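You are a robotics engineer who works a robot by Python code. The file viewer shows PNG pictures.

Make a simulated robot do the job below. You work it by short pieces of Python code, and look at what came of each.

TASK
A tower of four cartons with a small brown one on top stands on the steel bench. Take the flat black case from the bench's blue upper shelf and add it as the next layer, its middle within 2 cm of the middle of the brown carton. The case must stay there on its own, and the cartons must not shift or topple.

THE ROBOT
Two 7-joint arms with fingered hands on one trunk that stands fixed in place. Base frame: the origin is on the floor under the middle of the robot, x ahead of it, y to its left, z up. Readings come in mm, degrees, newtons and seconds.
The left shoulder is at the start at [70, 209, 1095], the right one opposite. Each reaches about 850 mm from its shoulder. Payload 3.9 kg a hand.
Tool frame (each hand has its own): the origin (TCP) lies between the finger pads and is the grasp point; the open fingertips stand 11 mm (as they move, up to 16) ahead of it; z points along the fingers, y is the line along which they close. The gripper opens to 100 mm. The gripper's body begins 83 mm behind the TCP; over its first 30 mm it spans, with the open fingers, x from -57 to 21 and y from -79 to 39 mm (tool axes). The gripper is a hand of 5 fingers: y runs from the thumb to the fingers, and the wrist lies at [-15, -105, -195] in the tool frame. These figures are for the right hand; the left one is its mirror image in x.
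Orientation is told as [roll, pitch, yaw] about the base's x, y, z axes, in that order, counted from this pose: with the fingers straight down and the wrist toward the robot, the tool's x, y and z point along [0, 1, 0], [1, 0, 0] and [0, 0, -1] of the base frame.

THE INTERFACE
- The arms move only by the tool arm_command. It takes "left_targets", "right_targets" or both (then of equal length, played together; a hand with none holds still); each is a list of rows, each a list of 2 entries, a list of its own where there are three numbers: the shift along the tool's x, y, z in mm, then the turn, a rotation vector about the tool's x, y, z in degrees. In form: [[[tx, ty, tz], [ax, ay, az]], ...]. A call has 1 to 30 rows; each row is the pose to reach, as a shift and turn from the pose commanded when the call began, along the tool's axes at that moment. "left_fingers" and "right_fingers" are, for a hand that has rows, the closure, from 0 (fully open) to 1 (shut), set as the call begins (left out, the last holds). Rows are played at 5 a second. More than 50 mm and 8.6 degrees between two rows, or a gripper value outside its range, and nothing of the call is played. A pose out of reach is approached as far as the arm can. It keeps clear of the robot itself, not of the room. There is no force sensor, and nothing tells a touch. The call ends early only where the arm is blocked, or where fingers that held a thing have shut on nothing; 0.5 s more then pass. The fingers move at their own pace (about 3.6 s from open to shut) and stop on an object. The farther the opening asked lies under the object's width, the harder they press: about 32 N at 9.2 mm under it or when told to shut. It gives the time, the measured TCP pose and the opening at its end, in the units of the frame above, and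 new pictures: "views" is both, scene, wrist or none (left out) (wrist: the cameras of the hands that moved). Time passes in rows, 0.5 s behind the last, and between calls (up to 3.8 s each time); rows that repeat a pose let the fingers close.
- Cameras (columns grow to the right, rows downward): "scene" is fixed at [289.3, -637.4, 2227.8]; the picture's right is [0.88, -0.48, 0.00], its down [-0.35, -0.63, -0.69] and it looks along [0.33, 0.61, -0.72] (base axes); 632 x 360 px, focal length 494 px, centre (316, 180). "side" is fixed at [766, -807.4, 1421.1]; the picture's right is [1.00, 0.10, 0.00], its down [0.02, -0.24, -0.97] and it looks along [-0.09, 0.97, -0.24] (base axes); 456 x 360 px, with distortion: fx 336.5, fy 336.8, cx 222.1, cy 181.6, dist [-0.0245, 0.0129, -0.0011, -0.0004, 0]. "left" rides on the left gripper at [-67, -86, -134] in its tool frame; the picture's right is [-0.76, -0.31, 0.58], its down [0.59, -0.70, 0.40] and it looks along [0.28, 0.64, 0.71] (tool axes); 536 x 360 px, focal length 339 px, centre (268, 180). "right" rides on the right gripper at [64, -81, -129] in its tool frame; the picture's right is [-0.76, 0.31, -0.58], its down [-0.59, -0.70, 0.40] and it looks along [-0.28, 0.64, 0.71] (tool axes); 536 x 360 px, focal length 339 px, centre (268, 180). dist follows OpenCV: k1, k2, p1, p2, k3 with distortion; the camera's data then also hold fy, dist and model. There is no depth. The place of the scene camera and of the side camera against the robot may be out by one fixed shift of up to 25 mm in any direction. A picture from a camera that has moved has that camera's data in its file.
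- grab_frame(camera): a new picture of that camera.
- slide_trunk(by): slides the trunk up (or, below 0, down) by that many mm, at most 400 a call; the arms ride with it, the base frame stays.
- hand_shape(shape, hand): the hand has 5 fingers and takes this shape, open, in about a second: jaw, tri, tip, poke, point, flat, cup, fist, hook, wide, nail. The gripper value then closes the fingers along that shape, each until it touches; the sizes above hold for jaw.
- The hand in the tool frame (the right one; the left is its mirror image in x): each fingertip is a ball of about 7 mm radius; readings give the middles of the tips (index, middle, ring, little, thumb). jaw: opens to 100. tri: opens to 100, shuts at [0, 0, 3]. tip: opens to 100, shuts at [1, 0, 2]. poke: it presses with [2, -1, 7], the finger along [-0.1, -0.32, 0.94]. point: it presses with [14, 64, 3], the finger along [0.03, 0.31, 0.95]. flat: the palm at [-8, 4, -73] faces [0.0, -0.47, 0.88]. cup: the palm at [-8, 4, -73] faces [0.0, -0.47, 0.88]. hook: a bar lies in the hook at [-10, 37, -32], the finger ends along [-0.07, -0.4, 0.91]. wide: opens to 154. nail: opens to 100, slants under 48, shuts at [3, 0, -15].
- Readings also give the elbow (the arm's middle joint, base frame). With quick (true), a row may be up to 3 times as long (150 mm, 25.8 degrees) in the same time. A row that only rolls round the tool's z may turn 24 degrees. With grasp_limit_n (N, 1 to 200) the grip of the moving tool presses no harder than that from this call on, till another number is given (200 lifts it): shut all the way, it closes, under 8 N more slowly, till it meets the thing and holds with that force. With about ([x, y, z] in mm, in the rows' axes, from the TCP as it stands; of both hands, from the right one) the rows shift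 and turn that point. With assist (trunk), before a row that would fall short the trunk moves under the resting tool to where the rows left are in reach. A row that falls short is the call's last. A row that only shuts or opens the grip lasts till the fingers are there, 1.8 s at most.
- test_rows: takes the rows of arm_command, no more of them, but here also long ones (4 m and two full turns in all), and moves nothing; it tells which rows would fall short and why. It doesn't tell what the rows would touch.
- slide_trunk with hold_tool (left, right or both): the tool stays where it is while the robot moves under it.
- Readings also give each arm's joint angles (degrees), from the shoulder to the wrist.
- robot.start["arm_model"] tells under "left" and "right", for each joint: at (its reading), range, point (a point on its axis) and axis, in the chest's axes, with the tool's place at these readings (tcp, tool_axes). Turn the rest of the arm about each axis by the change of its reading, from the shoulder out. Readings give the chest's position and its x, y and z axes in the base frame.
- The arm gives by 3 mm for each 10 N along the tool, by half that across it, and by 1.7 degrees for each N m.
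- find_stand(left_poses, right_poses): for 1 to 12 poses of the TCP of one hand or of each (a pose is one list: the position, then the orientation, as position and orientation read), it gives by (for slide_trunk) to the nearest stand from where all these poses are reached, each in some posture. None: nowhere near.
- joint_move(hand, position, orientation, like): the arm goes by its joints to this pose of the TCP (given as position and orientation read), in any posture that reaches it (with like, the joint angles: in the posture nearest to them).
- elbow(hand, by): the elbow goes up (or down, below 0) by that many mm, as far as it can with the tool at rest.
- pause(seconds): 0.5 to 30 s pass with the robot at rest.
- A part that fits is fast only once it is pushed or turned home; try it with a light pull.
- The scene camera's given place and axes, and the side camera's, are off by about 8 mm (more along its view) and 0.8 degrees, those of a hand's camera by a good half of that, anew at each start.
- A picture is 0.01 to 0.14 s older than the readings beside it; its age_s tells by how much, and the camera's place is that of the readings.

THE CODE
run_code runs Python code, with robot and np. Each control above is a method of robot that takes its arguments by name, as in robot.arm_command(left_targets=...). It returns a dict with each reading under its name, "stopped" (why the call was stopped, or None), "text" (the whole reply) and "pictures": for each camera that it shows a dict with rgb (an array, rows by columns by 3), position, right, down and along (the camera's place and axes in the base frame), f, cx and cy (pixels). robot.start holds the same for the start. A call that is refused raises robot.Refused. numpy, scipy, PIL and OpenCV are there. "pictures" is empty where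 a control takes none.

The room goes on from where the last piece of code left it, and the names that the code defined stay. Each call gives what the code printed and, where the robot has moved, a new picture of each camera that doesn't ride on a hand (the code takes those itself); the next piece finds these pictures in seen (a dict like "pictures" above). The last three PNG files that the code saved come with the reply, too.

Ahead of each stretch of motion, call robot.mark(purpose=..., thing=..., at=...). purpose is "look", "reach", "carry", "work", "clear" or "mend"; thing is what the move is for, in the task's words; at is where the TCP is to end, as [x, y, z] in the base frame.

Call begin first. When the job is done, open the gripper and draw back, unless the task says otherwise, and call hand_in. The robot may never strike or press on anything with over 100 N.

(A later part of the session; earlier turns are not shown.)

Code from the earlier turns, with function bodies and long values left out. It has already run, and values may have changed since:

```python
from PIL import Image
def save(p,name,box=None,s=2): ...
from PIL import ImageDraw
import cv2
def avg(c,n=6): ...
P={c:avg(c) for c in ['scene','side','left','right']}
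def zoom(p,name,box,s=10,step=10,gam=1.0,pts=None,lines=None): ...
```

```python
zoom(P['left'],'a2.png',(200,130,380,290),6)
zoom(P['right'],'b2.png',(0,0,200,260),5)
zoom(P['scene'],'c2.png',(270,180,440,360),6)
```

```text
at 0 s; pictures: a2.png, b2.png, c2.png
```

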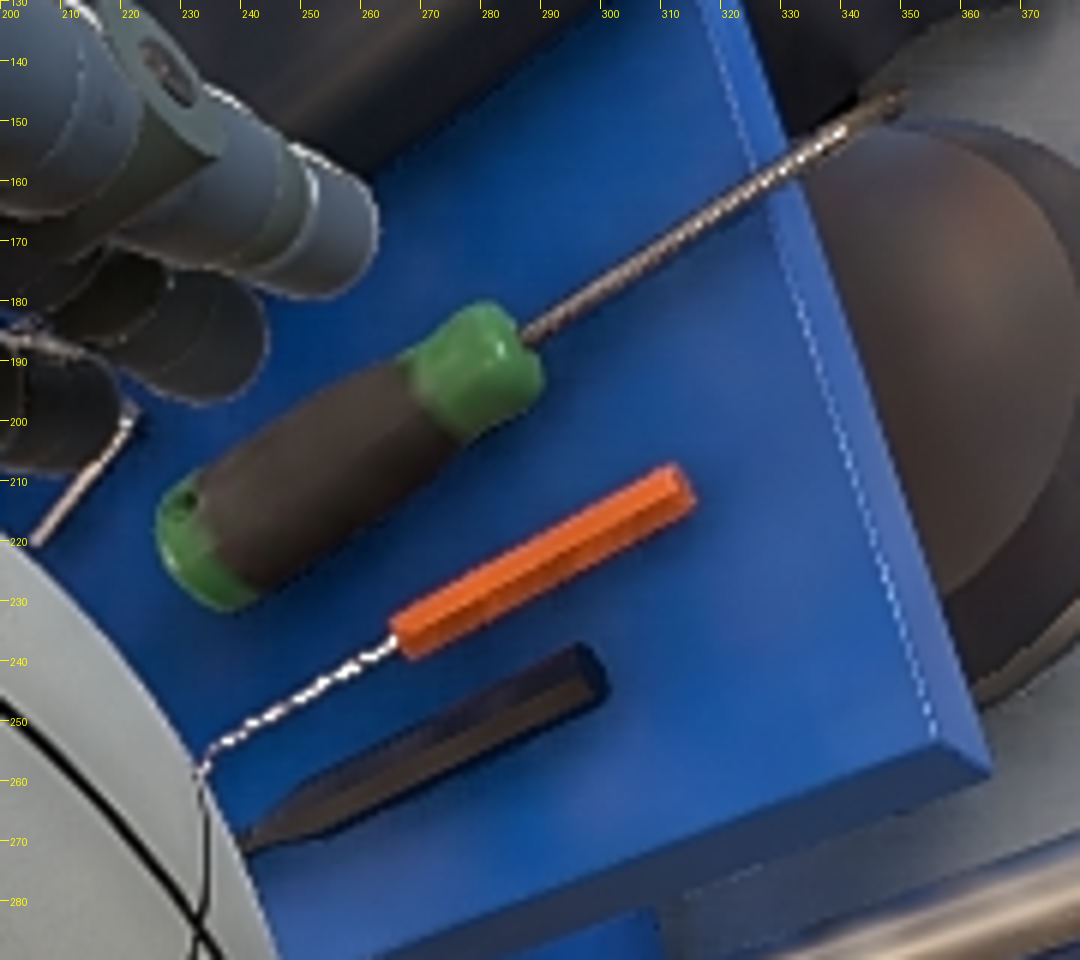

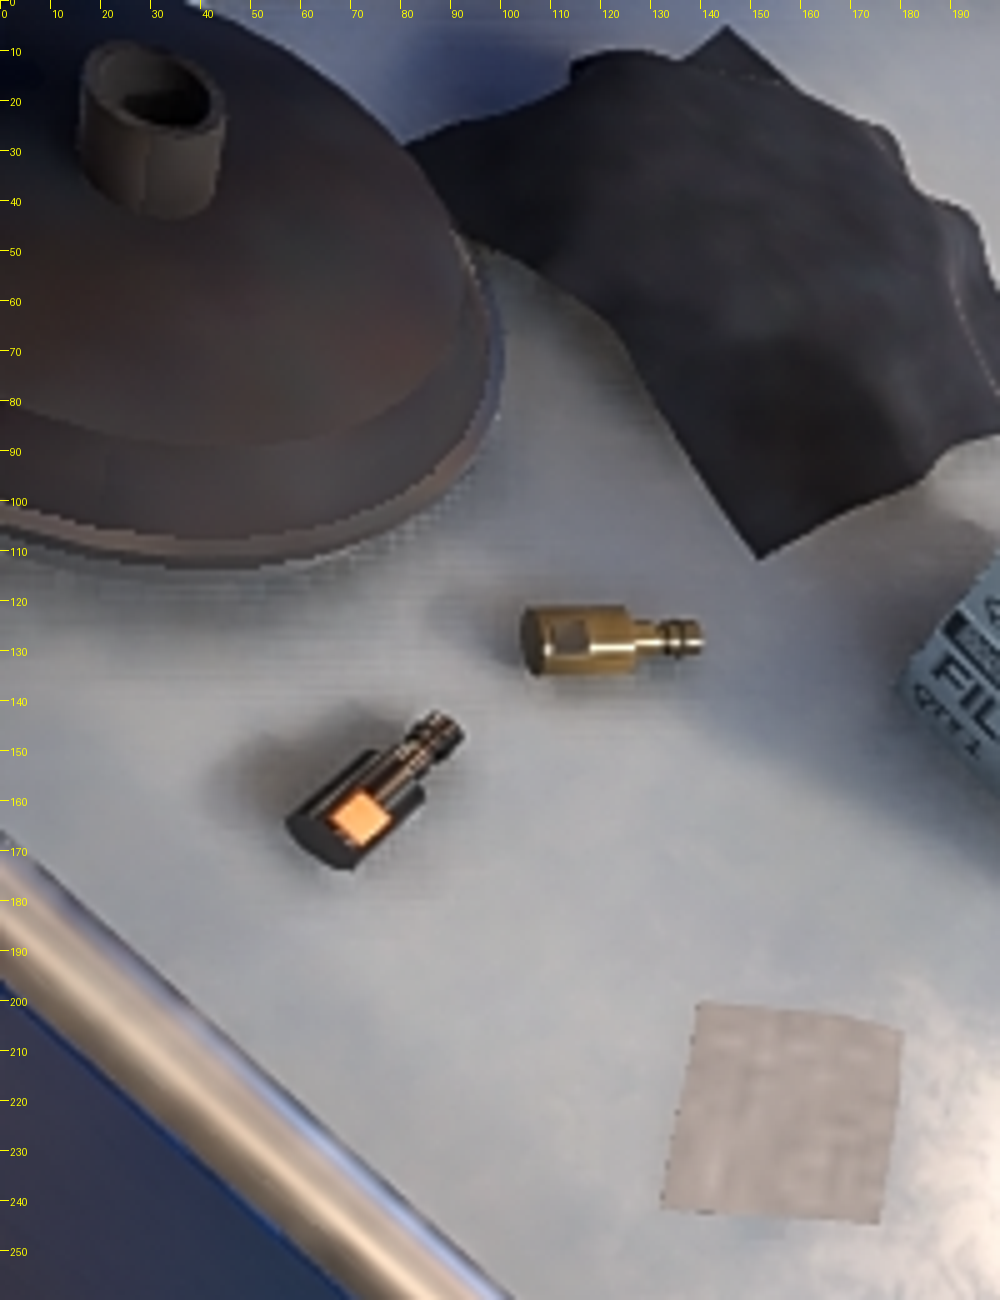

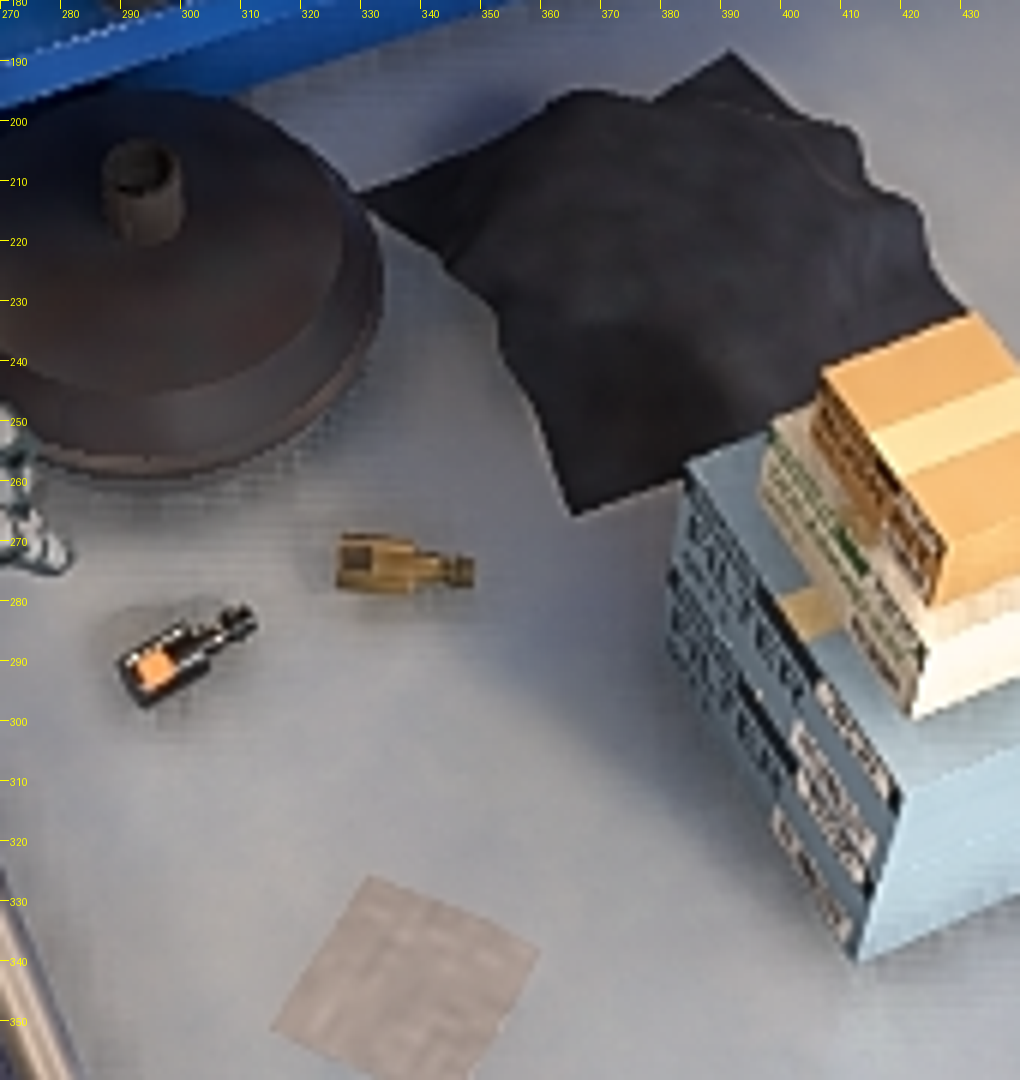

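```python
from scipy.spatial.transform import Rotation as Rot
from scipy.optimize import least_squares
np.set_printoptions(precision=1,suppress=True,linewidth=150)
R0=np.array([[0,1,0],[1,0,0],[0,0,-1.]]).T
def Rof(o): return Rot.from_euler('xyz',o,degrees=True).as_matrix()@R0
def Oof(R): return Rot.from_matrix(R@R0.T).as_euler('xyz',degrees=True)
def camRT(p,d=None):
    R=np.array([p['right'],p['down'],p['along']]).T
    u,_,vt=np.linalg.svd(R); R=u@vt
    t=np.array(p['position'],float)
    if d is not None:
        t=t+R@d[:3]; R=R@Rot.from_rotvec(np.radians(d[3:6])).as_matrix()
    return R,t
def proj(p,X,d=None):
    R,t=camRT(p,d); q=(np.atleast_2d(X)-t)@R
    x=q[:,0]/q[:,2]; y=q[:,1]/q[:,2]
    if 'dist' in p:
        k1,k2,p1,p2,k3=p['dist']; r2=x*x+y*y; k=1+k1*r2+k2*r2*r2
        x,y=x*k+2*p1*x*y+p2*(r2+2*x*x), y*k+p1*(r2+2*y*y)+2*p2*x*y
    return np.squeeze(np.c_[p['cx']+p['f']*x,p['cy']+p.get('fy',p['f'])*y])
def ray(p,uv,d=None):
    R,t=camRT(p,d)
    if 'dist' in p:
        K=np.array([[p['f'],0,p['cx']],[0,p['fy'],p['cy']],[0,0,1]])
        x,y=cv2.undistortPoints(np.array([[uv]],float),K,np.array(p['dist']))[0,0]
    else: x,y=(uv[0]-p['cx'])/p['f'],(uv[1]-p['cy'])/p['f']
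    v=R@[x,y,1]; return t,v/np.linalg.norm(v)
def tri(rs):
    A=sum(np.eye(3)-np.outer(v,v) for t,v in rs); b=sum((np.eye(3)-np.outer(v,v))@t for t,v in rs)
    return np.linalg.solve(A,b)
Z=lambda x0,y0,s:(lambda X,Y:(x0+X/s,y0+Y/s))
sT=Z(370,222,9); dT=Z(270,195,7); rT=Z(170,60,8); lT=Z(376,0,6)
s1=Z(120,120,6); d1=Z(40,20,6); l2=Z(200,130,6); r2=Z(0,0,5); s2=Z(270,180,6)
sC=Z(240,105,10); dC=Z(190,110,10); lC=Z(190,50,8)
obs={
'br_NL':{'scene':sT(331,176),'side':dT(249,62),'right':rT(701,173)},   # near(-x) left(+y)
'br_FL':{'scene':sT(564,87),'side':dT(503,76),'right':rT(839,61)},
'br_FR':{'scene':sT(761,345),'side':dT(556,184),'right':rT(1083,343)},
'br_NR':{'scene':sT(524,441),'side':dT(266,171),'right':rT(961,468)},
'brb_NR':{'scene':sT(497,535),'side':dT(258,323),'right':rT(853,563)},
'wh_NL':{'scene':sT(254,254),'side':dT(209,188),'right':rT(530,261),'left':lT(306,101)},
'wh_NR':{'scene':sT(492,592),'right':rT(865,632)},
'whb_NR':{'scene':sT(469,704),'side':dT(215,538),'right':rT(749,730)},
'whb_NL':{'right':rT(419,378),'left':lT(343,237)},
'wh_FR':{'scene':sT(791,470),'side':dT(588,371),'right':rT(1022,464)},
'bl_NL':{'scene':sT(128,316),'side':dT(139,315),'right':rT(299,334),'left':lT(286,326)},
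'bl_NR':{'scene':sT(455,812),'side':dT(140,583),'right':rT(777,851)},
'bl_FR':{'scene':sT(862,641),'side':dT(660,632),'right':rT(986,609)},
'bl_FL':{'right':rT(563,143),'left':lT(131,111)},
'blb_NR':{'scene':sT(385,1070),'side':dT(113,1058),'right':rT(491,1058),'left':lT(924,317)},
'blb_FR':{'scene':sT(755,906),'side':dT(602,1120)},
'cloth1':{'scene':s2(572,517),'right':r2(760,560),'left':lT(176,716)},
'cloth2':{'scene':s2(730,48),'right':r2(727,25)},
'cloth3':{'side':dT(813,659),'right':rT(367,115)},
'orsq':{'scene':s2(155,667),'right':r2(361,818),'left':lT(461,1172)},
'pap1':{'scene':s2(371,875),'right':r2(698,1002),'left':lT(810,895)},
'pap2':{'scene':s2(541,950),'right':r2(904,1031)},
'pap3':{'scene':s2(271,1028),'right':r2(661,1208)},
'shelfc':{'scene':s1(563,531),'side':d1(723,763),'left':l2(937,736)},
'sd_base':{'scene':s1(779,338),'left':l2(524,338)},
'sd_tip':{'scene':s1(893,490),'left':l2(908,96)},
'or1a':{'scene':s1(689,414),'left':l2(684,484),'side':d1(866,743)},
'or1b':{'scene':s1(632,305),'left':l2(399,638)},
'or2a':{'scene':sC(901,432),'left':lC(530,265),'side':dC(878,350)},
'or2b':{'scene':sC(815,263),'left':lC(283,411)},
}
S=robot.start
def tips(rd,h): return np.array(rd[h+'_position'])+np.array(rd[h+'_fingertips'])@Rof(rd[h+'_orientation']).T
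TL,TR=tips(S,'left'),tips(S,'right')
for c in P: print(c,proj(P[c],TL).tolist() if c!='right' else '',proj(P[c],TR).tolist() if c!='left' else '')
X0={k:tri([ray(P[c],uv) for c,uv in o.items()]) for k,o in obs.items()}
for k in X0: print(k,X0[k],[ (c,proj(P[c],X0[k])-uv) for c,uv in obs[k].items()])
zoom(P['scene'],'a.png',(120,120,300,310),6,pts=proj(P['scene'],np.r_[TL,TR]))
zoom(P['side'],'b.png',(40,20,220,170),6,pts=proj(P['side'],np.r_[TL,TR]))
zoom(P['right'],'c.png',(260,110,380,230),8,pts=proj(P['right'],TR),gam=0.6)
```

```text
scene [[194.22988748982533, 148.4390610635971], [191.98875640172534, 144.66588602767496], [188.3730487895304, 139.43225412728827], [182.21328959409732, 129.55890367154169], [144.66647740576948, 168.92407025738916]] [[265.8399933334556, 256.4180800440387], [271.2563584365801, 263.53488489275156], [275.71649674369735, 268.3486363224758], [277.6438741165653, 268.3025571397014], [214.4988167795186, 289.43551393286685]]
side [[144.14035848371506, 74.44945734505897], [146.2497125926077, 75.99588452063406], [147.19167601201133, 75.05836704944342], [146.5233122849797, 68.30689259197321], [106.13964222205061, 75.7636214325718]] [[112.71769244312952, 89.50942030376206], [110.75231275224901, 91.0920613244611], [108.09868775535222, 88.9174271280803], [102.79060152092521, 76.87127256908943], [56.53857356054323, 90.52506614010193]]
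left [[248.78205200903847, 163.67070720159586], [229.81830821685838, 180.67608437029682], [207.0132762986766, 194.21212890415012], [166.09142226507316, 200.50830920496668], [321.78639338507185, 367.69668970389364]] 
right  [[284.67092119718546, 163.80331458519822], [303.4976737385015, 182.85251955334843], [327.3498550895611, 196.117491479258], [372.16430762905554, 202.12661353840514], [212.5232755430522, 382.4966525556248]]
br_NL [ 878.6  -62.2 1175.8] [('scene', array([ 0.5, -1.6])), ('side', array([-3.6,  4.1])), ('right', array([ 3.2, -3.1]))]
br_FL [ 958.6  -68.7 1174.7] [('scene', array([ 0.3, -1.3])), ('side', array([-3.5,  4.5])), ('right', array([ 3.4, -3.3]))]
br_FR [ 950.5 -166.4 1173.6] [('scene', array([-0.4, -1.9])), ('side', array([-3.6,  5.5])), ('right', array([ 4. , -2.8]))]
br_NR [ 872.  -158.3 1172.9] [('scene', array([-0.7, -2.4])), ('side', array([-3.1,  4.9])), ('right', array([ 3.9, -2.1]))]
brb_NR [ 872.1 -158.8 1126.4] [('scene', array([-0.5, -2.6])), ('side', array([-3.2,  4.6])), ('right', array([ 3.3, -1.8]))]
wh_NL [ 869.   -44.7 1121.7] [('scene', array([-0.3, -1.5])), ('side', array([-4.3,  5.3])), ('right', array([ 1. , -1.8])), ('left', array([-2.1, -4.7]))]
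wh_NR [ 865.2 -172.2 1108.3] [('scene', array([ 0. , -0.1])), ('right', array([-0. ,  0.1]))]
whb_NR [ 861.9 -174.1 1065.4] [('scene', array([-0.6, -2.8])), ('side', array([-3. ,  4.2])), ('right', array([ 2.8, -1.1]))]
whb_NL [ 868.   -42.9 1056.1] [('right', array([-1.7,  1.3])), ('left', array([-0.8, -2.1]))]
wh_FR [ 959.9 -182.8 1124.9] [('scene', array([-0.7, -2. ])), ('side', array([-3.4,  5.3])), ('right', array([ 3.6, -2.5]))]
bl_NL [ 851.8  -12.8 1061.6] [('scene', array([-0.3, -1.6])), ('side', array([-4. ,  4.5])), ('right', array([-0.1, -1.1])), ('left', array([-2.1, -4.9]))]
bl_NR [ 837.5 -199.5 1063.7] [('scene', array([-0.7, -2.9])), ('side', array([-3.1,  4.5])), ('right', array([ 2.9, -1.3]))]
bl_FR [ 977.1 -213.7 1063.3] [('scene', array([-0.7, -2.2])), ('side', array([-3.2,  5. ])), ('right', array([ 2.9, -1.8]))]
bl_FL [ 992.7  -25.  1049.4] [('right', array([-1.4,  1. ])), ('left', array([-0.6, -1.8]))]
blb_NR [ 836.9 -198.7  899.7] [('scene', array([-2. , -2.8])), ('side', array([-3.5,  5.5])), ('right', array([0.2, 1. ])), ('left', array([-3.1, -4.8]))]
blb_FR [ 972.2 -225.4  921.6] [('scene', array([ 1.8, -1.7])), ('side', array([-3.3,  1.5]))]
cloth1 [859.5  73.7 890.7] [('scene', array([ 0.2, -0.2])), ('right', array([-2.6,  1.8])), ('left', array([-0.8, -2.5]))]
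cloth2 [1113.1  296.5  912.9] [('scene', array([0.1, 0.6])), ('right', array([-0.2, -0.9]))]
cloth3 [1128.9   42.5  907.5] [('side', array([-2.3,  2.6])), ('right', array([ 1.7, -2.9]))]
orsq [617.8  85.6 917.7] [('scene', array([ 0.6, -0.8])), ('right', array([-4.6,  3.7])), ('left', array([-1.2, -3.5]))]
pap1 [663.6 -50.5 885.7] [('scene', array([ 0. , -0.6])), ('right', array([-2.3,  3.7])), ('left', array([-2.6, -3. ]))]
pap2 [ 717.  -124.4  892. ] [('scene', array([ 0.7, -1.5])), ('right', array([-0.6,  2.1]))]
pap3 [587.8 -95.  888.4] [('scene', array([ 1.3, -1.8])), ('right', array([-1.3,  3. ]))]
shelfc [ 460.8  220.6 1260.9] [('scene', array([ 0.8, -3.3])), ('side', array([-3.8,  2.6])), ('left', array([-2.7, -6. ]))]
sd_base [ 582.6  273.6 1261.2] [('scene', array([ 0.1, -0.4])), ('left', array([0.6, 0.3]))]
sd_tip [ 591.4  171.9 1251.9] [('scene', array([ 0., -0.])), ('left', array([0., 0.]))]
or1a [ 532.1  248.9 1268.2] [('scene', array([ 1. , -2.5])), ('left', array([-3.2, -5.1])), ('side', array([-3.6,  2.6]))]
or1b [ 532.5  329.6 1256.1] [('scene', array([ 0. , -0.1])), ('left', array([0.1, 0.1]))]
or2a [ 833.3  268.4 1264.2] [('scene', array([ 0.6, -1.8])), ('left', array([-2., -4.])), ('side', array([-2.6,  3.1]))]
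or2b [ 845.6  344.6 1257.9] [('scene', array([0. , 0.3])), ('left', array([-0.4, -0.1]))]
at 0 s; pictures: a.png, b.png, c.png
```

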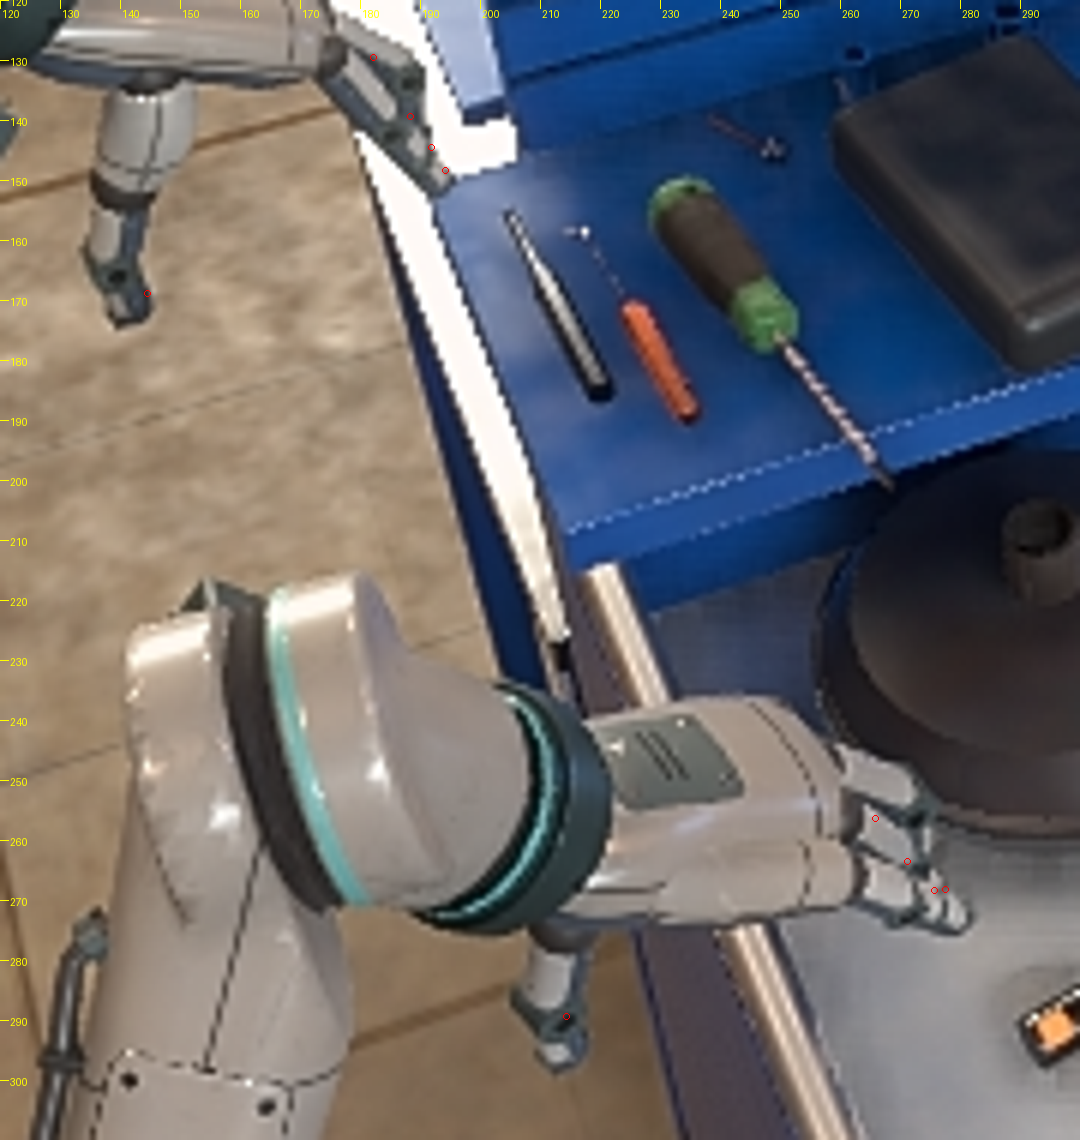

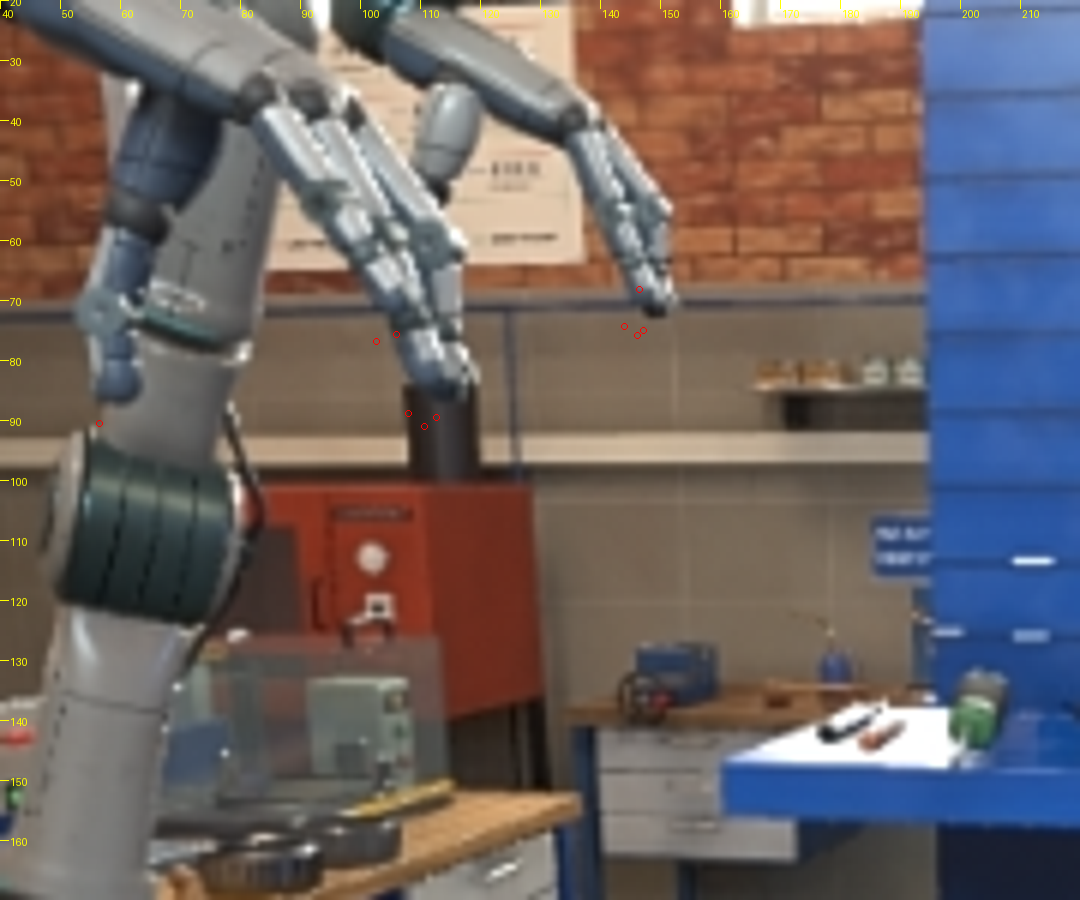

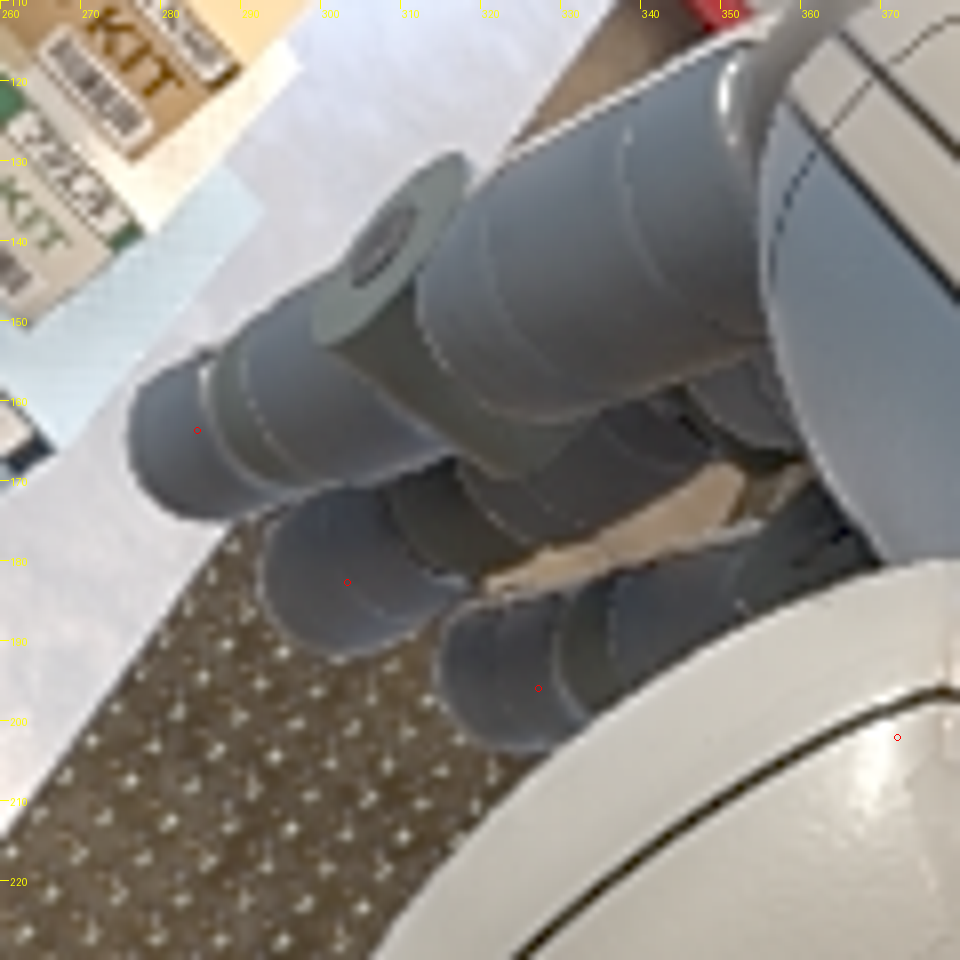

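```python
rF=Z(260,110,8)
known=[('scene',TR[4],s1(562,1050),0.7),('scene',TL[4],s1(131,308),0.7),('scene',TR[3],s1(952,914),0.9),('scene',TL[0],s1(438,178),0.9),
('side',TR[4],d1(119,381),0.7),('side',TR[1],d1(445,378),1.0),('side',TL[1],d1(657,303),1.0),
('right',TR[0],rF(213,436),1.5),('right',TR[1],rF(343,573),1.5),('right',TR[2],rF(520,670),1.5),
('left',TL[0],l2(313,231),1.5),('left',TL[1],l2(203,340),1.5)]
cams=['scene','side','left','right']
flat=[['br_NL','br_FL','br_FR','br_NR'],['brb_NR','wh_NL','wh_NR','wh_FR'],['whb_NR','whb_NL','bl_NL','bl_NR','bl_FR','bl_FL'],['blb_NR','blb_FR','pap1','pap2','pap3']]
vert=[('br_NR','brb_NR'),('wh_NR','whb_NR'),('wh_NL','whb_NL')]
def base(c): return c.split('#')[0]
def BA():
    keys=list(obs)
    X0={k:tri([ray(P[c],uv) for c,uv in o.items()]) for k,o in obs.items()}
    def un(x): return {c:x[6*i:6*i+6] for i,c in enumerate(cams)},{k:x[24+3*i:27+3*i] for i,k in enumerate(keys)}
    def res(x):
        D,X=un(x); r=[]
        for c in cams:
            sg=[14,14,16,.6,.6,.6] if c in('scene','side') else [3,3,4,.35,.35,.35]
            r+=list(D[c]/sg)
        for k in keys:
            for c,uv in obs[k].items(): r+=list((proj(P[c],X[k],D[base(c)])-uv)/0.45)
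        for c,Xk,uv,s in known: r+=list((proj(P[c],Xk,D[base(c)])-uv)/s)
        for g in flat:
            z=np.array([X[k][2] for k in g]); r+=list((z-z.mean())/0.7)
        for a,b in vert: r+=list((X[a]-X[b])[:2]/0.5)
        return np.array(r)
    s=least_squares(res,np.r_[np.zeros(24),np.concatenate([X0[k] for k in keys])],loss='soft_l1',f_scale=1.5)
    D,X=un(s.x); C=np.linalg.inv(s.jac.T@s.jac); sd=un(np.sqrt(np.diag(C)))
    return D,X,sd
D,X,sd=BA()
for c in cams: print(c,np.round(D[c],2).tolist(),sd[0][c])
for k in X: print(k,X[k],sd[1][k],[np.round(proj(P[c],X[k],D[c])-uv,1).tolist() for c,uv in obs[k].items()])
for c,Xk,uv,s in known: print(c,proj(P[c],Xk,D[c])-uv)
print(np.mean([X[k] for k in flat[0]],0))
```

```text
scene [-1.16, -1.09, 23.31, 0.08, -0.05, 0.55] [3.9 3.8 4.3 0.2 0.2 0.2]
side [-6.22, 16.77, 10.99, 0.27, -0.37, 0.18] [4.3 3.4 5.2 0.2 0.2 0.2]
left [-2.68, -2.61, 5.64, 0.13, 0.08, -0.26] [1.  1.  2.  0.2 0.2 0.2]
right [-1.62, 0.52, -18.93, -0.06, -0.01, -0.39] [1.  1.  1.9 0.2 0.2 0.2]
br_NL [ 873.7  -55.9 1169.3] [3.3 1.7 2.9] [[0.3, 0.2], [-0.1, 0.3], [-0.3, -0.2]]
br_FL [ 952.7  -62.3 1168.9] [3.8 1.9 2.9] [[0.1, 0.1], [-0.1, 0.1], [-0.0, -0.1]]
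br_FR [ 943.8 -161.  1168.8] [3.9 2.  2.9] [[-0.0, -0.1], [-0.1, 0.2], [0.2, -0.1]]
br_NR [ 865.9 -153.3 1168.4] [3.3 1.8 2.8] [[-0.3, -0.1], [0.3, -0.3], [0.3, 0.2]]
brb_NR [ 866.  -153.4 1120.6] [3.4 1.8 3.1] [[-0.2, -0.0], [0.1, 0.2], [-0.3, 0.1]]
wh_NL [ 865.1  -40.  1119.8] [3.3 1.7 3. ] [[0.4, -0.3], [-0.2, 0.1], [0.3, -0.4], [-0.3, 0.4]]
wh_NR [ 854.5 -168.3 1119.5] [3.4 1.9 3.1] [[0.3, 0.2], [0.8, -0.3]]
whb_NR [ 854.8 -168.6 1060.2] [3.4 2.  3.4] [[-0.4, -0.1], [-0.0, -0.2], [-0.5, 0.2]]
whb_NL [ 865.3  -39.5 1060.4] [3.3 1.8 3.4] [[0.0, 0.6], [0.4, 0.0]]
wh_FR [ 952.7 -177.5 1120.1] [4.  2.1 3.1] [[-0.1, 0.1], [0.0, 0.2], [0.1, -0.2]]
bl_NL [ 847.2   -8.8 1060. ] [3.2 1.8 3.3] [[0.2, 0.1], [-0.2, -0.1], [0.0, 0.1], [-0.1, 0.0]]
bl_NR [ 830.7 -195.3 1059.7] [3.3 2.1 3.3] [[0.0, 0.2], [-0.1, -0.2], [0.1, -0.2]]
bl_FR [ 968.8 -209.1 1059.8] [4.1 2.3 3.4] [[0.0, 0.1], [0.1, -0.3], [-0.0, 0.1]]
bl_FL [ 983.5  -20.  1060. ] [4.3 2.1 3.4] [[-0.2, 0.0], [-0.0, -0.2]]
blb_NR [ 830.8 -195.2  901.5] [3.5 2.4 4.3] [[-0.4, -0.2], [0.3, -0.0], [-0.2, 0.3], [0.1, -0.4]]
blb_FR [ 968.  -209.1  901.7] [4.3 2.9 4.3] [[0.1, -0.2], [-0.1, 0.1]]
cloth1 [851.3  76.7 902.5] [4.3 2.2 5.5] [[0.0, -0.1], [-0.1, 0.2], [-0.0, -0.1]]
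cloth2 [1114.4  308.6  905. ] [7.6 4.6 7.7] [[0.0, 0.2], [-0.0, -0.1]]
cloth3 [1117.7   47.2  901.7] [5.2 3.  4.9] [[-0.0, 0.0], [0.0, -0.0]]
orsq [612.3  88.3 930.4] [2.8 1.9 4.9] [[-0.0, -0.0], [0.0, 0.0], [-0.0, -0.0]]
pap1 [656.1 -46.2 901.6] [2.8 1.9 4.3] [[-0.4, 0.0], [0.3, 0.1], [-0.1, 0.0]]
pap2 [ 707.7 -118.9  901.7] [3.1 2.2 4.3] [[0.3, 0.1], [-0.2, -0.0]]
pap3 [578.5 -90.  901.7] [2.5 2.  4.3] [[-0.0, 0.1], [-0.0, -0.1]]
shelfc [ 461.1  222.7 1256.5] [1.4 1.2 2.2] [[0.1, -0.2], [-0.0, 0.0], [0.1, 0.0]]
sd_base [ 583.8  272.3 1268. ] [2.3 1.8 3. ] [[0.1, -0.4], [0.2, 0.1]]
sd_tip [ 591.8  172.4 1259.3] [2.  1.2 2.5] [[0.1, -0.2], [0.1, 0.0]]
or1a [ 531.3  249.8 1264.6] [1.6 1.4 2.2] [[0.2, 0.3], [-0.1, 0.1], [-0.1, -0.2]]
or1b [ 534.4  326.8 1262.8] [2.3 2.5 3.7] [[-0.1, 0.4], [-0.2, -0.1]]
or2a [ 828.8  269.5 1261.1] [3.1 2.  2.7] [[-0.3, -0.3], [0.4, 0.1], [0.5, -0.2]]
or2b [ 843.   342.3 1262.5] [3.7 2.6 3.3] [[0.0, 0.0], [-0.0, -0.0]]
scene [ 0.3 -0.4]
scene [-0.1  0.2]
scene [-0.1 -0.1]
scene [-0.8  0.5]
side [-0.3 -0.2]
side [0.1 0.5]
side [0.  0.8]
right [-0.7 -0.3]
right [0.2 0.1]
right [-0.2  0.3]
left [ 0.3 -0.1]
left [-1.1 -1.1]
[ 909.  -108.1 1168.8]
at 0 s; pictures: none, as the robot has not moved
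```

```python
import inspect
SG={'scene':[12,12,22,.5,.5,.5],'side':[12,12,22,.5,.5,.5],'left':[3,3,12,.3,.3,.3],'right':[3,3,12,.3,.3,.3]}
def BA():
    keys=list(obs)
    X0={k:tri([ray(P[c],uv) for c,uv in o.items()]) for k,o in obs.items()}
    def un(x): return {c:x[6*i:6*i+6] for i,c in enumerate(cams)},{k:x[24+3*i:27+3*i] for i,k in enumerate(keys)}
    def res(x):
        D,X=un(x); r=[]
        for c in cams: r+=list(D[c]/SG[c])
        for k in keys:
            for c,uv in obs[k].items(): r+=list((proj(P[c],X[k],D[base(c)])-uv)/0.4)
        for c,Xk,uv,s in known: r+=list((proj(P[c],Xk,D[base(c)])-uv)/s)
        for g in flat:
            z=np.array([X[k][2] for k in g]); r+=list((z-z.mean())/0.7)
        for a,b in vert: r+=list((X[a]-X[b])[:2]/0.5)
        return np.array(r)
    s=least_squares(res,np.r_[np.zeros(24),np.concatenate([X0[k] for k in keys])],loss='soft_l1',f_scale=2)
    D,X=un(s.x); C=np.linalg.inv(s.jac.T@s.jac); sd=un(np.sqrt(np.diag(C)))
    return D,X,sd
D,X,sd=BA()
for c in cams: print(c,np.round(D[c],2).tolist(),sd[0][c])
print(np.mean([X[k] for k in flat[0]],0),X['shelfc'],X['pap1'])
sil={'scene':[sC(*q) for q in [(188,365),(200,335),(270,300),(350,262),(430,226),(495,207),(535,218),(600,285),(700,385),(800,483),(838,535),(843,580),(828,632),(750,673),(650,721),(560,763),(510,775),(470,755),(400,672),(300,552),(220,455),(190,410)]],
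'side':[dC(*q) for q in [(343,290),(350,240),(380,192),(450,194),(550,198),(660,203),(700,220),(728,260),(732,300),(727,345),(700,372),(600,378),(500,375),(400,371),(360,355),(344,325)]],
'left':[lC(*q) for q in [(165,610),(250,537),(350,450),(450,365),(550,280),(620,220),(690,163),(735,152),(780,170),(830,248),(900,358),(960,455),(983,510),(972,570),(900,632),(800,705),(700,780),(600,855)]]}
def rbox_support(prm,n):
    cx,cy,zb,W,L,H,yaw,r=prm
    Rz=Rot.from_euler('z',yaw,degrees=True).as_matrix()
    m=n@Rz
    return np.array([cx,cy,zb+H/2])+ (np.sign(m)*(np.array([W,L,H])/2-r)+r*m)@Rz.T
def sdf(prm,Q):
    cx,cy,zb,W,L,H,yaw,r=prm
    Rz=Rot.from_euler('z',yaw,degrees=True).as_matrix()
    q=np.abs((Q-[cx,cy,zb+H/2])@Rz)-(np.array([W,L,H])/2-r)
    return np.linalg.norm(np.maximum(q,0),axis=-1)+np.minimum(q.max(-1),0)-r
def silres(prm,sil):
    out=[]
    c0=np.array([prm[0],prm[1],prm[2]+prm[5]/2])
    for c,L in sil.items():
        for uv in L:
            t,v=ray(P[c],uv,D[base(c)]); d=(c0-t)@v
            s=d+np.linspace(-110,110,441)
            out.append(sdf(prm,t+s[:,None]*v).min()/(d/P[c]['f']))
    return np.array(out)
zs=X['shelfc'][2]
s=least_squares(lambda p:np.r_[silres(p,sil)/0.5,(p[2]-zs)/1.5],[710,280,zs,100,150,40,0,10],diff_step=None,x_scale=[1]*8)
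case=s.x; print(case, np.sqrt(np.diag(np.linalg.inv(s.jac.T@s.jac)))); print(silres(case,sil))
def onz(c,uv,z):
    t,v=ray(P[c],uv,D[base(c)]); return t+v*(z-t[2])/v[2]
print('shelf front',onz('scene',sC(260,873),zs),onz('scene',sC(1065,615),zs))
print('shelf back',onz('scene',sC(0,322),zs),onz('scene',sC(1000,35),zs))
print('black pick',onz('scene',sC(820,430),zs+5),onz('scene',sC(912,597),zs+5),onz('scene',sC(728,297),zs+3))
print('sd handle',onz('scene',s1(675,195),zs+14),X['sd_base'])
print('small',onz('scene',sC(88,400),zs+2),onz('scene',sC(200,290),zs+2),onz('scene',sC(225,240),zs+5),onz('scene',sC(480,168),zs+5))
```

```text
scene [-0.89, -0.29, 24.52, 0.11, -0.07, 0.59] [3.5 3.4 4.1 0.2 0.2 0.1]
side [-7.54, 16.13, 12.53, 0.27, -0.32, 0.18] [3.8 3.1 4.9 0.2 0.2 0.2]
left [-2.84, -2.39, 6.29, 0.17, 0.11, -0.23] [0.9 0.9 1.9 0.2 0.2 0.2]
right [-1.7, 0.44, -19.6, -0.08, -0.01, -0.34] [1.  0.9 1.7 0.2 0.2 0.2]
[ 907.9 -108.2 1169.7] [ 461.1  222.6 1256.9] [655.5 -45.9 902.7]
[ 715.1  288.8 1258.   116.2  178.3   41.5    4.3   14.3] [0.4 0.6 0.7 1.1 1.3 1.1 0.3 1.3]
[-0.4 -0.3 -0.1  0.3  0.5 -0.1 -0.  -0.   0.1  0.4 -0.1 -0.1  0.3  0.4  0.5  0.5  0.2  0.3  0.2  0.  -0.3 -0.1 -0.   0.   0.8  0.4 -0.  -0.4  1.1
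  0.6  0.2 -0.  -0.4 -0.3 -0.5 -0.9 -1.  -0.1 -0.4 -0.3 -0.1 -0.1 -0.1 -0.1 -0.2 -0.1  0.5 -0.5 -0.1 -0.1 -0.4  0.1  0.4  0.2  0.1 -0. ]
shelf front [ 599.5  207.4 1256.9] [ 832.7  185.6 1256.9]
shelf back [ 626.   442.8 1256.9] [ 949.1  414.  1256.9]
black pick [ 808.5  279.3 1261.9] [ 797.1  208.  1261.9] [ 814.6  344.4 1259.9]
sd handle [ 577.5  377.7 1270.9] [ 583.6  272.  1268.5]
small [ 633.9  396.8 1258.9] [ 681.9  424.7 1258.9] [ 696.6  438.3 1261.9] [ 777.1  430.7 1261.9]
at 0 s; pictures: none, as the robot has not moved
```

```python
def Rflat(az,sup=True,pitch=0):
    a=np.radians(az); p=np.radians(pitch)
    z=np.array([np.cos(a)*np.cos(p),np.sin(a)*np.cos(p),np.sin(p)])
    up=np.array([0,0,1.])-z*z[2]; up/=np.linalg.norm(up)
    y=-up if sup else up
    return np.array([np.cross(y,z),y,z]).T
def pose(p,R): return [float(v) for v in list(p)+list(Oof(R))]
def fs(**k):
    try: return robot.find_stand(**k)['text']
    except robot.Refused as e: return 'REF '+str(e)
print('L pick',fs(left_poses=[[715,289,1275,0,0,4.3]]))
print('R pick',fs(right_poses=[[715,289,1275,0,0,4.3]]))
print('R pick tilt',fs(right_poses=[[718,250,1285,45,0,4.3]]))
print('L place',fs(left_poses=[[908,-108,1190,0,0,-20]]))
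print('R place top',fs(right_poses=[[908,-108,1190,0,0,0]]))
for sup in (True,False):
    print('R place flat',sup,pose([846,-103,1190],Rflat(-5,sup)),fs(right_poses=[pose([846,-103,1190],Rflat(-5,sup))]))
    print('L place flat',sup,fs(left_poses=[pose([848,-88,1190],Rflat(-18,sup))]))
AM=robot.start['arm_model']
def FK(h,q,chest=np.array([1,0.4,1095.2])):
    m=AM[h]; R=np.eye(3); t=np.zeros(3); pts=[]
    for i in range(7):
        p=np.array(m['point'][i]); a=np.array(m['axis'][i]); a=a/np.linalg.norm(a)
        pts.append(R@p+t+chest)
        Ri=Rot.from_rotvec(a*np.radians(q[i]-m['at'][i])).as_matrix()
        t=t+R@(p-Ri@p); R=R@Ri
    return R@np.array(m['tcp'])+t+chest, R@np.array(m['tool_axes']).T, np.array(pts)
print('rail end',tri([ray(P['scene'],s1(603,568),D['scene']),ray(P['side'],(195,194),D['side']),ray(P['left'],(274,314),D['left'])]))
print('wall edge',onz('scene',s1(517,158),zs))
```

```text
L pick by: None
R pick by: None
R pick tilt by: None
L place by: None
R place top by: None
code9:18: UserWarning: Gimbal lock detected. Setting third angle to zero since it is not possible to uniquely determine all angles.
  print('R place flat',sup,pose([846,-103,1190],Rflat(-5,sup)),fs(right_poses=[pose([846,-103,1190],Rflat(-5,sup))]))
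R place flat True [846.0, -103.0, 1190.0, -175.0, 90.0, 0.0] by: None
code9:19: UserWarning: Gimbal lock detected. Setting third angle to zero since it is not possible to uniquely determine all angles.
  print('L place flat',sup,fs(left_poses=[pose([848,-88,1190],Rflat(-18,sup))]))
L place flat True by: None
R place flat False [846.0, -103.0, 1190.0, -4.999999999999995, -90.0, 0.0] by: 0.0
L place flat False by: None
rail end [ 516.4  448.7 1027.3]
wall edge [ 525.9  454.1 1256.9]
at 0 s; pictures: scene, side
```

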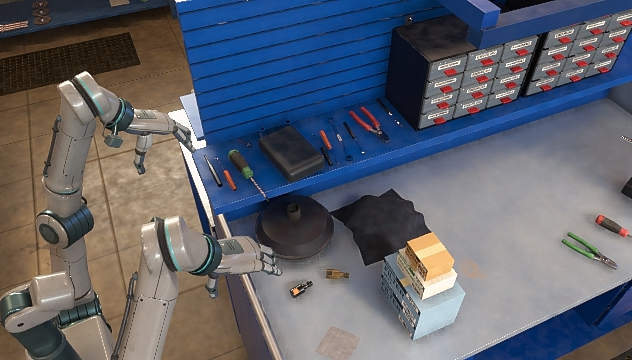

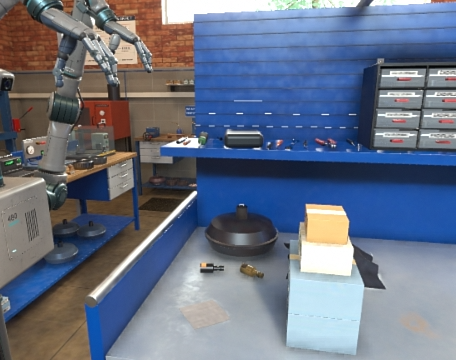

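```python
import warnings; warnings.filterwarnings('ignore')
def IK(h,p,R,q0,cz=1095.2,w=0.02,marg=2):
    rg=np.array(AM[h]['range']); ch=np.array([1,0.4,cz]); q0=np.clip(q0,rg[:,0]+marg+.01,rg[:,1]-marg-.01)
    def f(q):
        t,Rq,_=FK(h,q,ch)
        return np.r_[t-p,200*Rot.from_matrix(Rq@R.T).as_rotvec(),w*(q-q0)]
    s=least_squares(f,q0,bounds=(rg[:,0]+marg,rg[:,1]-marg))
    return s.x,np.linalg.norm(s.fun[:6]),FK(h,s.x,ch)[2]
for q4 in [2,5,10,15,20,25,30,40,50]:
    q=np.array(AM['left']['at']); q[3]=q4; pts=FK('left',q)[2]; print(q4,np.linalg.norm(pts[5]-pts[1]).round(1),end='; ')
print()
for h in ['left','right']:
    t,R,pts=FK(h,AM[h]['at']); print(h,(pts[5]-t)@R,(pts[6]-t)@R,np.array(AM[h]['axis'][6])@R)
qL=np.array(AM['left']['at']); qR=np.array(AM['right']['at'])
for o in [[0,0,4.3],[0,-5,4.3],[0,-10,4.3],[0,-15,4.3],[15,0,4.3],[25,0,4.3],[35,0,4.3],[15,-5,4.3],[20,-8,4.3],[-15,0,4.3]]:
    q,e,pts=IK('left',np.array([715,289,1277]),Rof(o),qL,1195)
    print(o,q,round(e,1),np.linalg.norm(pts[5]-pts[1]).round(),fs(left_poses=[[715,289,1277]+o]))
for sup in (True,False):
    for cz in (1095,1150,1195):
        q,e,pts=IK('right',np.array([846,-103,1190]),Rflat(-5,sup),np.array([100,10,0,40,0,-50,0]),cz)
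        print(sup,cz,q,round(e,1),np.linalg.norm(pts[5]-pts[1]).round())
for x in (846,836,826,816,800):
    print(x,fs(right_poses=[pose([x,-103,1190],Rflat(-5,True))]))
```

```text
2 625.9; 5 627.0; 10 627.8; 15 627.4; 20 625.8; 25 623.1; 30 619.2; 40 607.8; 50 591.9; 
left [  15.  -105.2 -195. ] [  15.   -72.1 -151. ] [ 0.  -0.6 -0.8]
right [ -15.  -105.2 -195. ] [ -15.1  -72.1 -151.1] [0.  0.6 0.8]
[0, 0, 4.3] [132.9  21.4  38.9  37.3 -24.8 -80.5  31.4] 0.0 611.0 by: None
[0, -5, 4.3] [137.4  27.2  40.8  49.8 -35.6 -71.2  34.4] 0.0 592.0 by: 100.0
[0, -10, 4.3] [140.3  31.9  41.9  59.2 -45.6 -63.8  38.1] 0.0 573.0 by: 100.0
[0, -15, 4.3] [142.4  36.1  42.7  67.  -55.6 -57.5  42.5] 0.0 554.0 by: 100.0
[15, 0, 4.3] [133.9  16.6  36.4  39.6 -34.7 -81.5  32.6] 0.0 608.0 by: None
[25, 0, 4.3] [134.2  13.7  34.9  41.7 -41.4 -82.2  33.7] 0.0 605.0 by: None
[35, 0, 4.3] [134.3  10.9  33.5  44.1 -48.3 -83.1  35.1] 0.0 602.0 by: None
[15, -5, 4.3] [138.1  21.8  38.6  51.4 -45.5 -74.1  37.8] 0.0 589.0 by: 100.0
[20, -8, 4.3] [139.8  22.5  38.7  57.4 -54.5 -72.   42.6] 0.0 577.0 by: 100.0
[-15, 0, 4.3] [131.4  26.6  41.7  36.3 -15.3 -79.2  30.5] 0.0 613.0 by: None
True 1095 [ 114.9  -11.5   10.9   11.1   -7.2  -62.  -140.4] 2.1 628.0
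True 1150 [ 121.3   -6.4   22.1   33.8  -30.6  -48.  -131.9] 0.0 615.0
True 1195 [ 120.7   -5.2   22.3   41.   -39.5  -41.3 -126.3] 0.0 606.0
False 1095 [115.7 -21.  -18.1  51.4  12.8  69.8 -24.4] 0.0 589.0
False 1150 [109.1 -21.  -19.4  49.5  11.5  75.3 -25.9] 0.0 593.0
False 1195 [102.4 -20.8 -21.8  45.6  12.   78.4 -27. ] 0.0 599.0
846 by: None
836 by: None
826 by: 100.0
816 by: 100.0
800 by: 100.0
at 0 s; pictures: scene, side
```

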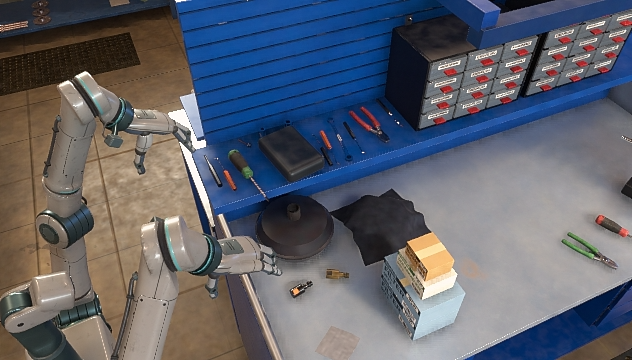

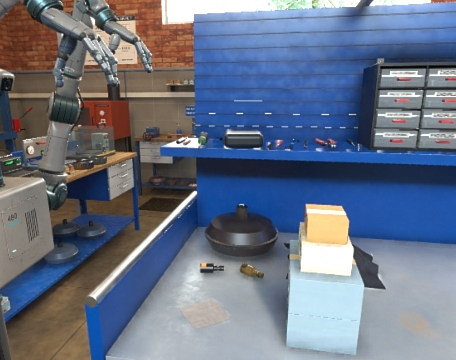

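```python
def rows_from(p0,R0_,poses):
    return [[[float(v) for v in R0_.T@(np.array(p,float)-p0)],[float(v) for v in Rot.from_matrix(R0_.T@R).as_rotvec(degrees=True)]] for p,R in poses]
CMD={h:(np.array(S[h+'_position']),Rof(S[h+'_orientation'])) for h in ('left','right')}
def test(**k):
    try: return robot.test_rows(**{h+'_targets':rows_from(*CMD[h],v) for h,v in k.items()})['text']
    except robot.Refused as e: return 'REF '+str(e)
for x in (715,725,735):
    print(x,test(left=[([650,289,1300],Rof([0,0,4.3])),([x,289,1177],Rof([0,0,4.3]))]))
for sup in (True,False):
  for x in (846,860):
    print(sup,x,test(right=[([560,0,1240],Rflat(45,sup)),([x,-103,1090],Rflat(-5,sup))]))
```

```text
715 every row is in reach
left fingertips at the last pose, as now bent (base frame): [[771.0, 287.0, 1177.0], [771.0, 304.0, 1173.0], [771.0, 321.0, 1177.0], [766.0, 335.0, 1198.0], [657.0, 284.0, 1174.0]]
725 every row is in reach
left fingertips at the last pose, as now bent (base frame): [[781.0, 287.0, 1177.0], [781.0, 304.0, 1173.0], [781.0, 321.0, 1177.0], [776.0, 335.0, 1198.0], [667.0, 284.0, 1174.0]]
735 left hand would fall short: row 2 (row 2: the arm is stretched; short by 8.0 mm and 0.0 degrees; the last pose is in reach with the trunk moved by 50.0 mm; with assist the robot looks for a place from which the rows are in reach)
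left fingertips at the last pose, as now bent (base frame): [[791.0, 287.0, 1177.0], [791.0, 304.0, 1173.0], [791.0, 321.0, 1177.0], [786.0, 335.0, 1198.0], [677.0, 284.0, 1174.0]]
True 846 right hand would fall short: row 1, 2 (row 1: joint 1, 7 at its end (1 is at the shoulder); short by 9.0 mm and 6.0 degrees; another posture of the arm reaches the last pose; with assist the robot looks for a place from which the rows are in reach)
right fingertips at the last pose, as now bent (base frame): [[846.0, -109.0, 1034.0], [851.0, -92.0, 1032.0], [849.0, -75.0, 1032.0], [829.0, -58.0, 1036.0], [849.0, -103.0, 1147.0]]
True 860 right hand would fall short: row 1, 2 (row 1: joint 1, 7 at its end (1 is at the shoulder); short by 9.0 mm and 6.0 degrees; another posture of the arm reaches the last pose; with assist the robot looks for a place from which the rows are in reach)
right fingertips at the last pose, as now bent (base frame): [[860.0, -108.0, 1034.0], [865.0, -92.0, 1032.0], [863.0, -75.0, 1032.0], [843.0, -58.0, 1036.0], [863.0, -103.0, 1147.0]]
False 846 right hand would fall short: row 1, 2 (row 1: joint 3, 5 at its end (1 is at the shoulder); short by 26.0 mm and 9.0 degrees; another posture of the arm reaches the last pose; with assist the robot looks for a place from which the rows are in reach)
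right fingertips at the last pose, as now bent (base frame): [[847.0, -97.0, 1144.0], [850.0, -114.0, 1146.0], [844.0, -130.0, 1146.0], [822.0, -144.0, 1142.0], [849.0, -103.0, 1031.0]]
False 860 right hand would fall short: row 1, 2 (row 1: joint 3, 5 at its end (1 is at the shoulder); short by 26.0 mm and 9.0 degrees; another posture of the arm reaches the last pose; with assist the robot looks for a place from which the rows are in reach)
right fingertips at the last pose, as now bent (base frame): [[861.0, -97.0, 1144.0], [864.0, -114.0, 1146.0], [858.0, -130.0, 1146.0], [836.0, -144.0, 1142.0], [863.0, -103.0, 1031.0]]
at 0 s; pictures: scene, side
```

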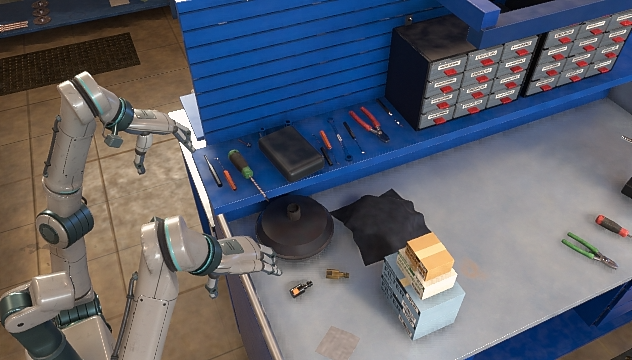

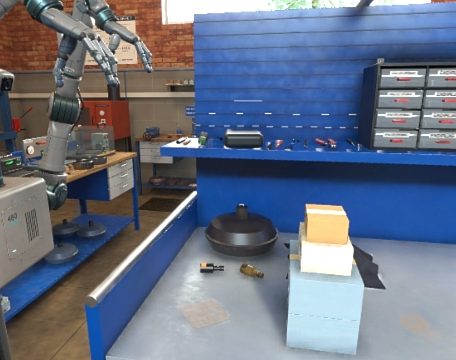

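```python
dz=np.array([0,0,-100.])
def ax(az): return np.array([np.cos(np.radians(az)),np.sin(np.radians(az)),0])
for sup in (True,False):
  for C,az in [((640,20,1250),35),((660,20,1250),25),((660,40,1230),45),((660,0,1220),15),((650,60,1300),40)]:
    C=np.array(C,float)
    t=test(right=[(C-130*ax(az)+dz,Rflat(az,sup)),(C-62*ax(az)+dz,Rflat(az,sup)),(np.array([846,-103,1215])+dz,Rflat(-5,sup)),(np.array([846,-103,1190])+dz,Rflat(-5,sup))])
    print(sup,C,az,t.split('\nright fingertips')[0])
```

```text
True [ 640.   20. 1250.] 35 right hand would fall short: row 1, 2, 3, 4 (row 1: joint 1, 7 at its end (1 is at the shoulder); short by 71.0 mm and 37.0 degrees; another posture of the arm reaches the last pose; with assist the robot looks for a place from which the rows are in reach)
True [ 660.   20. 1250.] 25 right hand would fall short: row 1, 2, 3, 4 (row 1: joint 1, 7 at its end (1 is at the shoulder); short by 101.0 mm and 52.0 degrees; another posture of the arm reaches the last pose; with assist the robot looks for a place from which the rows are in reach)
True [ 660.   40. 1230.] 45 right hand would fall short: row 3, 4 (row 3: the arm is stretched; short by 179.0 mm and 228.0 degrees; another posture of the arm reaches the last pose; with assist the robot looks for a place from which the rows are in reach)
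True [ 660.    0. 1220.] 15 right hand would fall short: row 1, 2, 3, 4 (row 1: joint 1, 7 at its end (1 is at the shoulder); short by 133.0 mm and 67.0 degrees; another posture of the arm reaches the last pose; with assist the robot looks for a place from which the rows are in reach)
True [ 650.   60. 1300.] 40 right hand would fall short: row 1, 2, 3, 4 (row 1: joint 1, 7 at its end (1 is at the shoulder); short by 40.0 mm and 22.0 degrees; another posture of the arm reaches the last pose; with assist the robot looks for a place from which the rows are in reach)
False [ 640.   20. 1250.] 35 right hand would fall short: row 1, 2, 3, 4 (row 1: joint 5 at its end (1 is at the shoulder); short by 75.0 mm and 22.0 degrees; another posture of the arm reaches the last pose; with assist the robot looks for a place from which the rows are in reach)
False [ 660.   20. 1250.] 25 right hand would fall short: row 1, 2, 3, 4 (row 1: joint 5 at its end (1 is at the shoulder); short by 69.0 mm and 20.0 degrees; another posture of the arm reaches the last pose; with assist the robot looks for a place from which the rows are in reach)
False [ 660.   40. 1230.] 45 right hand would fall short: row 1, 2, 3, 4 (row 1: joint 3, 5 at its end (1 is at the shoulder); short by 73.0 mm and 20.0 degrees; another posture of the arm reaches the last pose; with assist the robot looks for a place from which the rows are in reach)
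False [ 660.    0. 1220.] 15 right hand would fall short: row 1, 2, 3, 4 (row 1: joint 5, 7 at its end (1 is at the shoulder); short by 30.0 mm and 8.0 degrees; another posture of the arm reaches the last pose; with assist the robot looks for a place from which the rows are in reach)
False [ 650.   60. 1300.] 40 right hand would fall short: row 1, 2, 3, 4 (row 1: joint 5 at its end (1 is at the shoulder); short by 57.0 mm and 19.0 degrees; another posture of the arm reaches the last pose; with assist the robot looks for a place from which the rows are in reach)
at 0 s; pictures: scene, side
```

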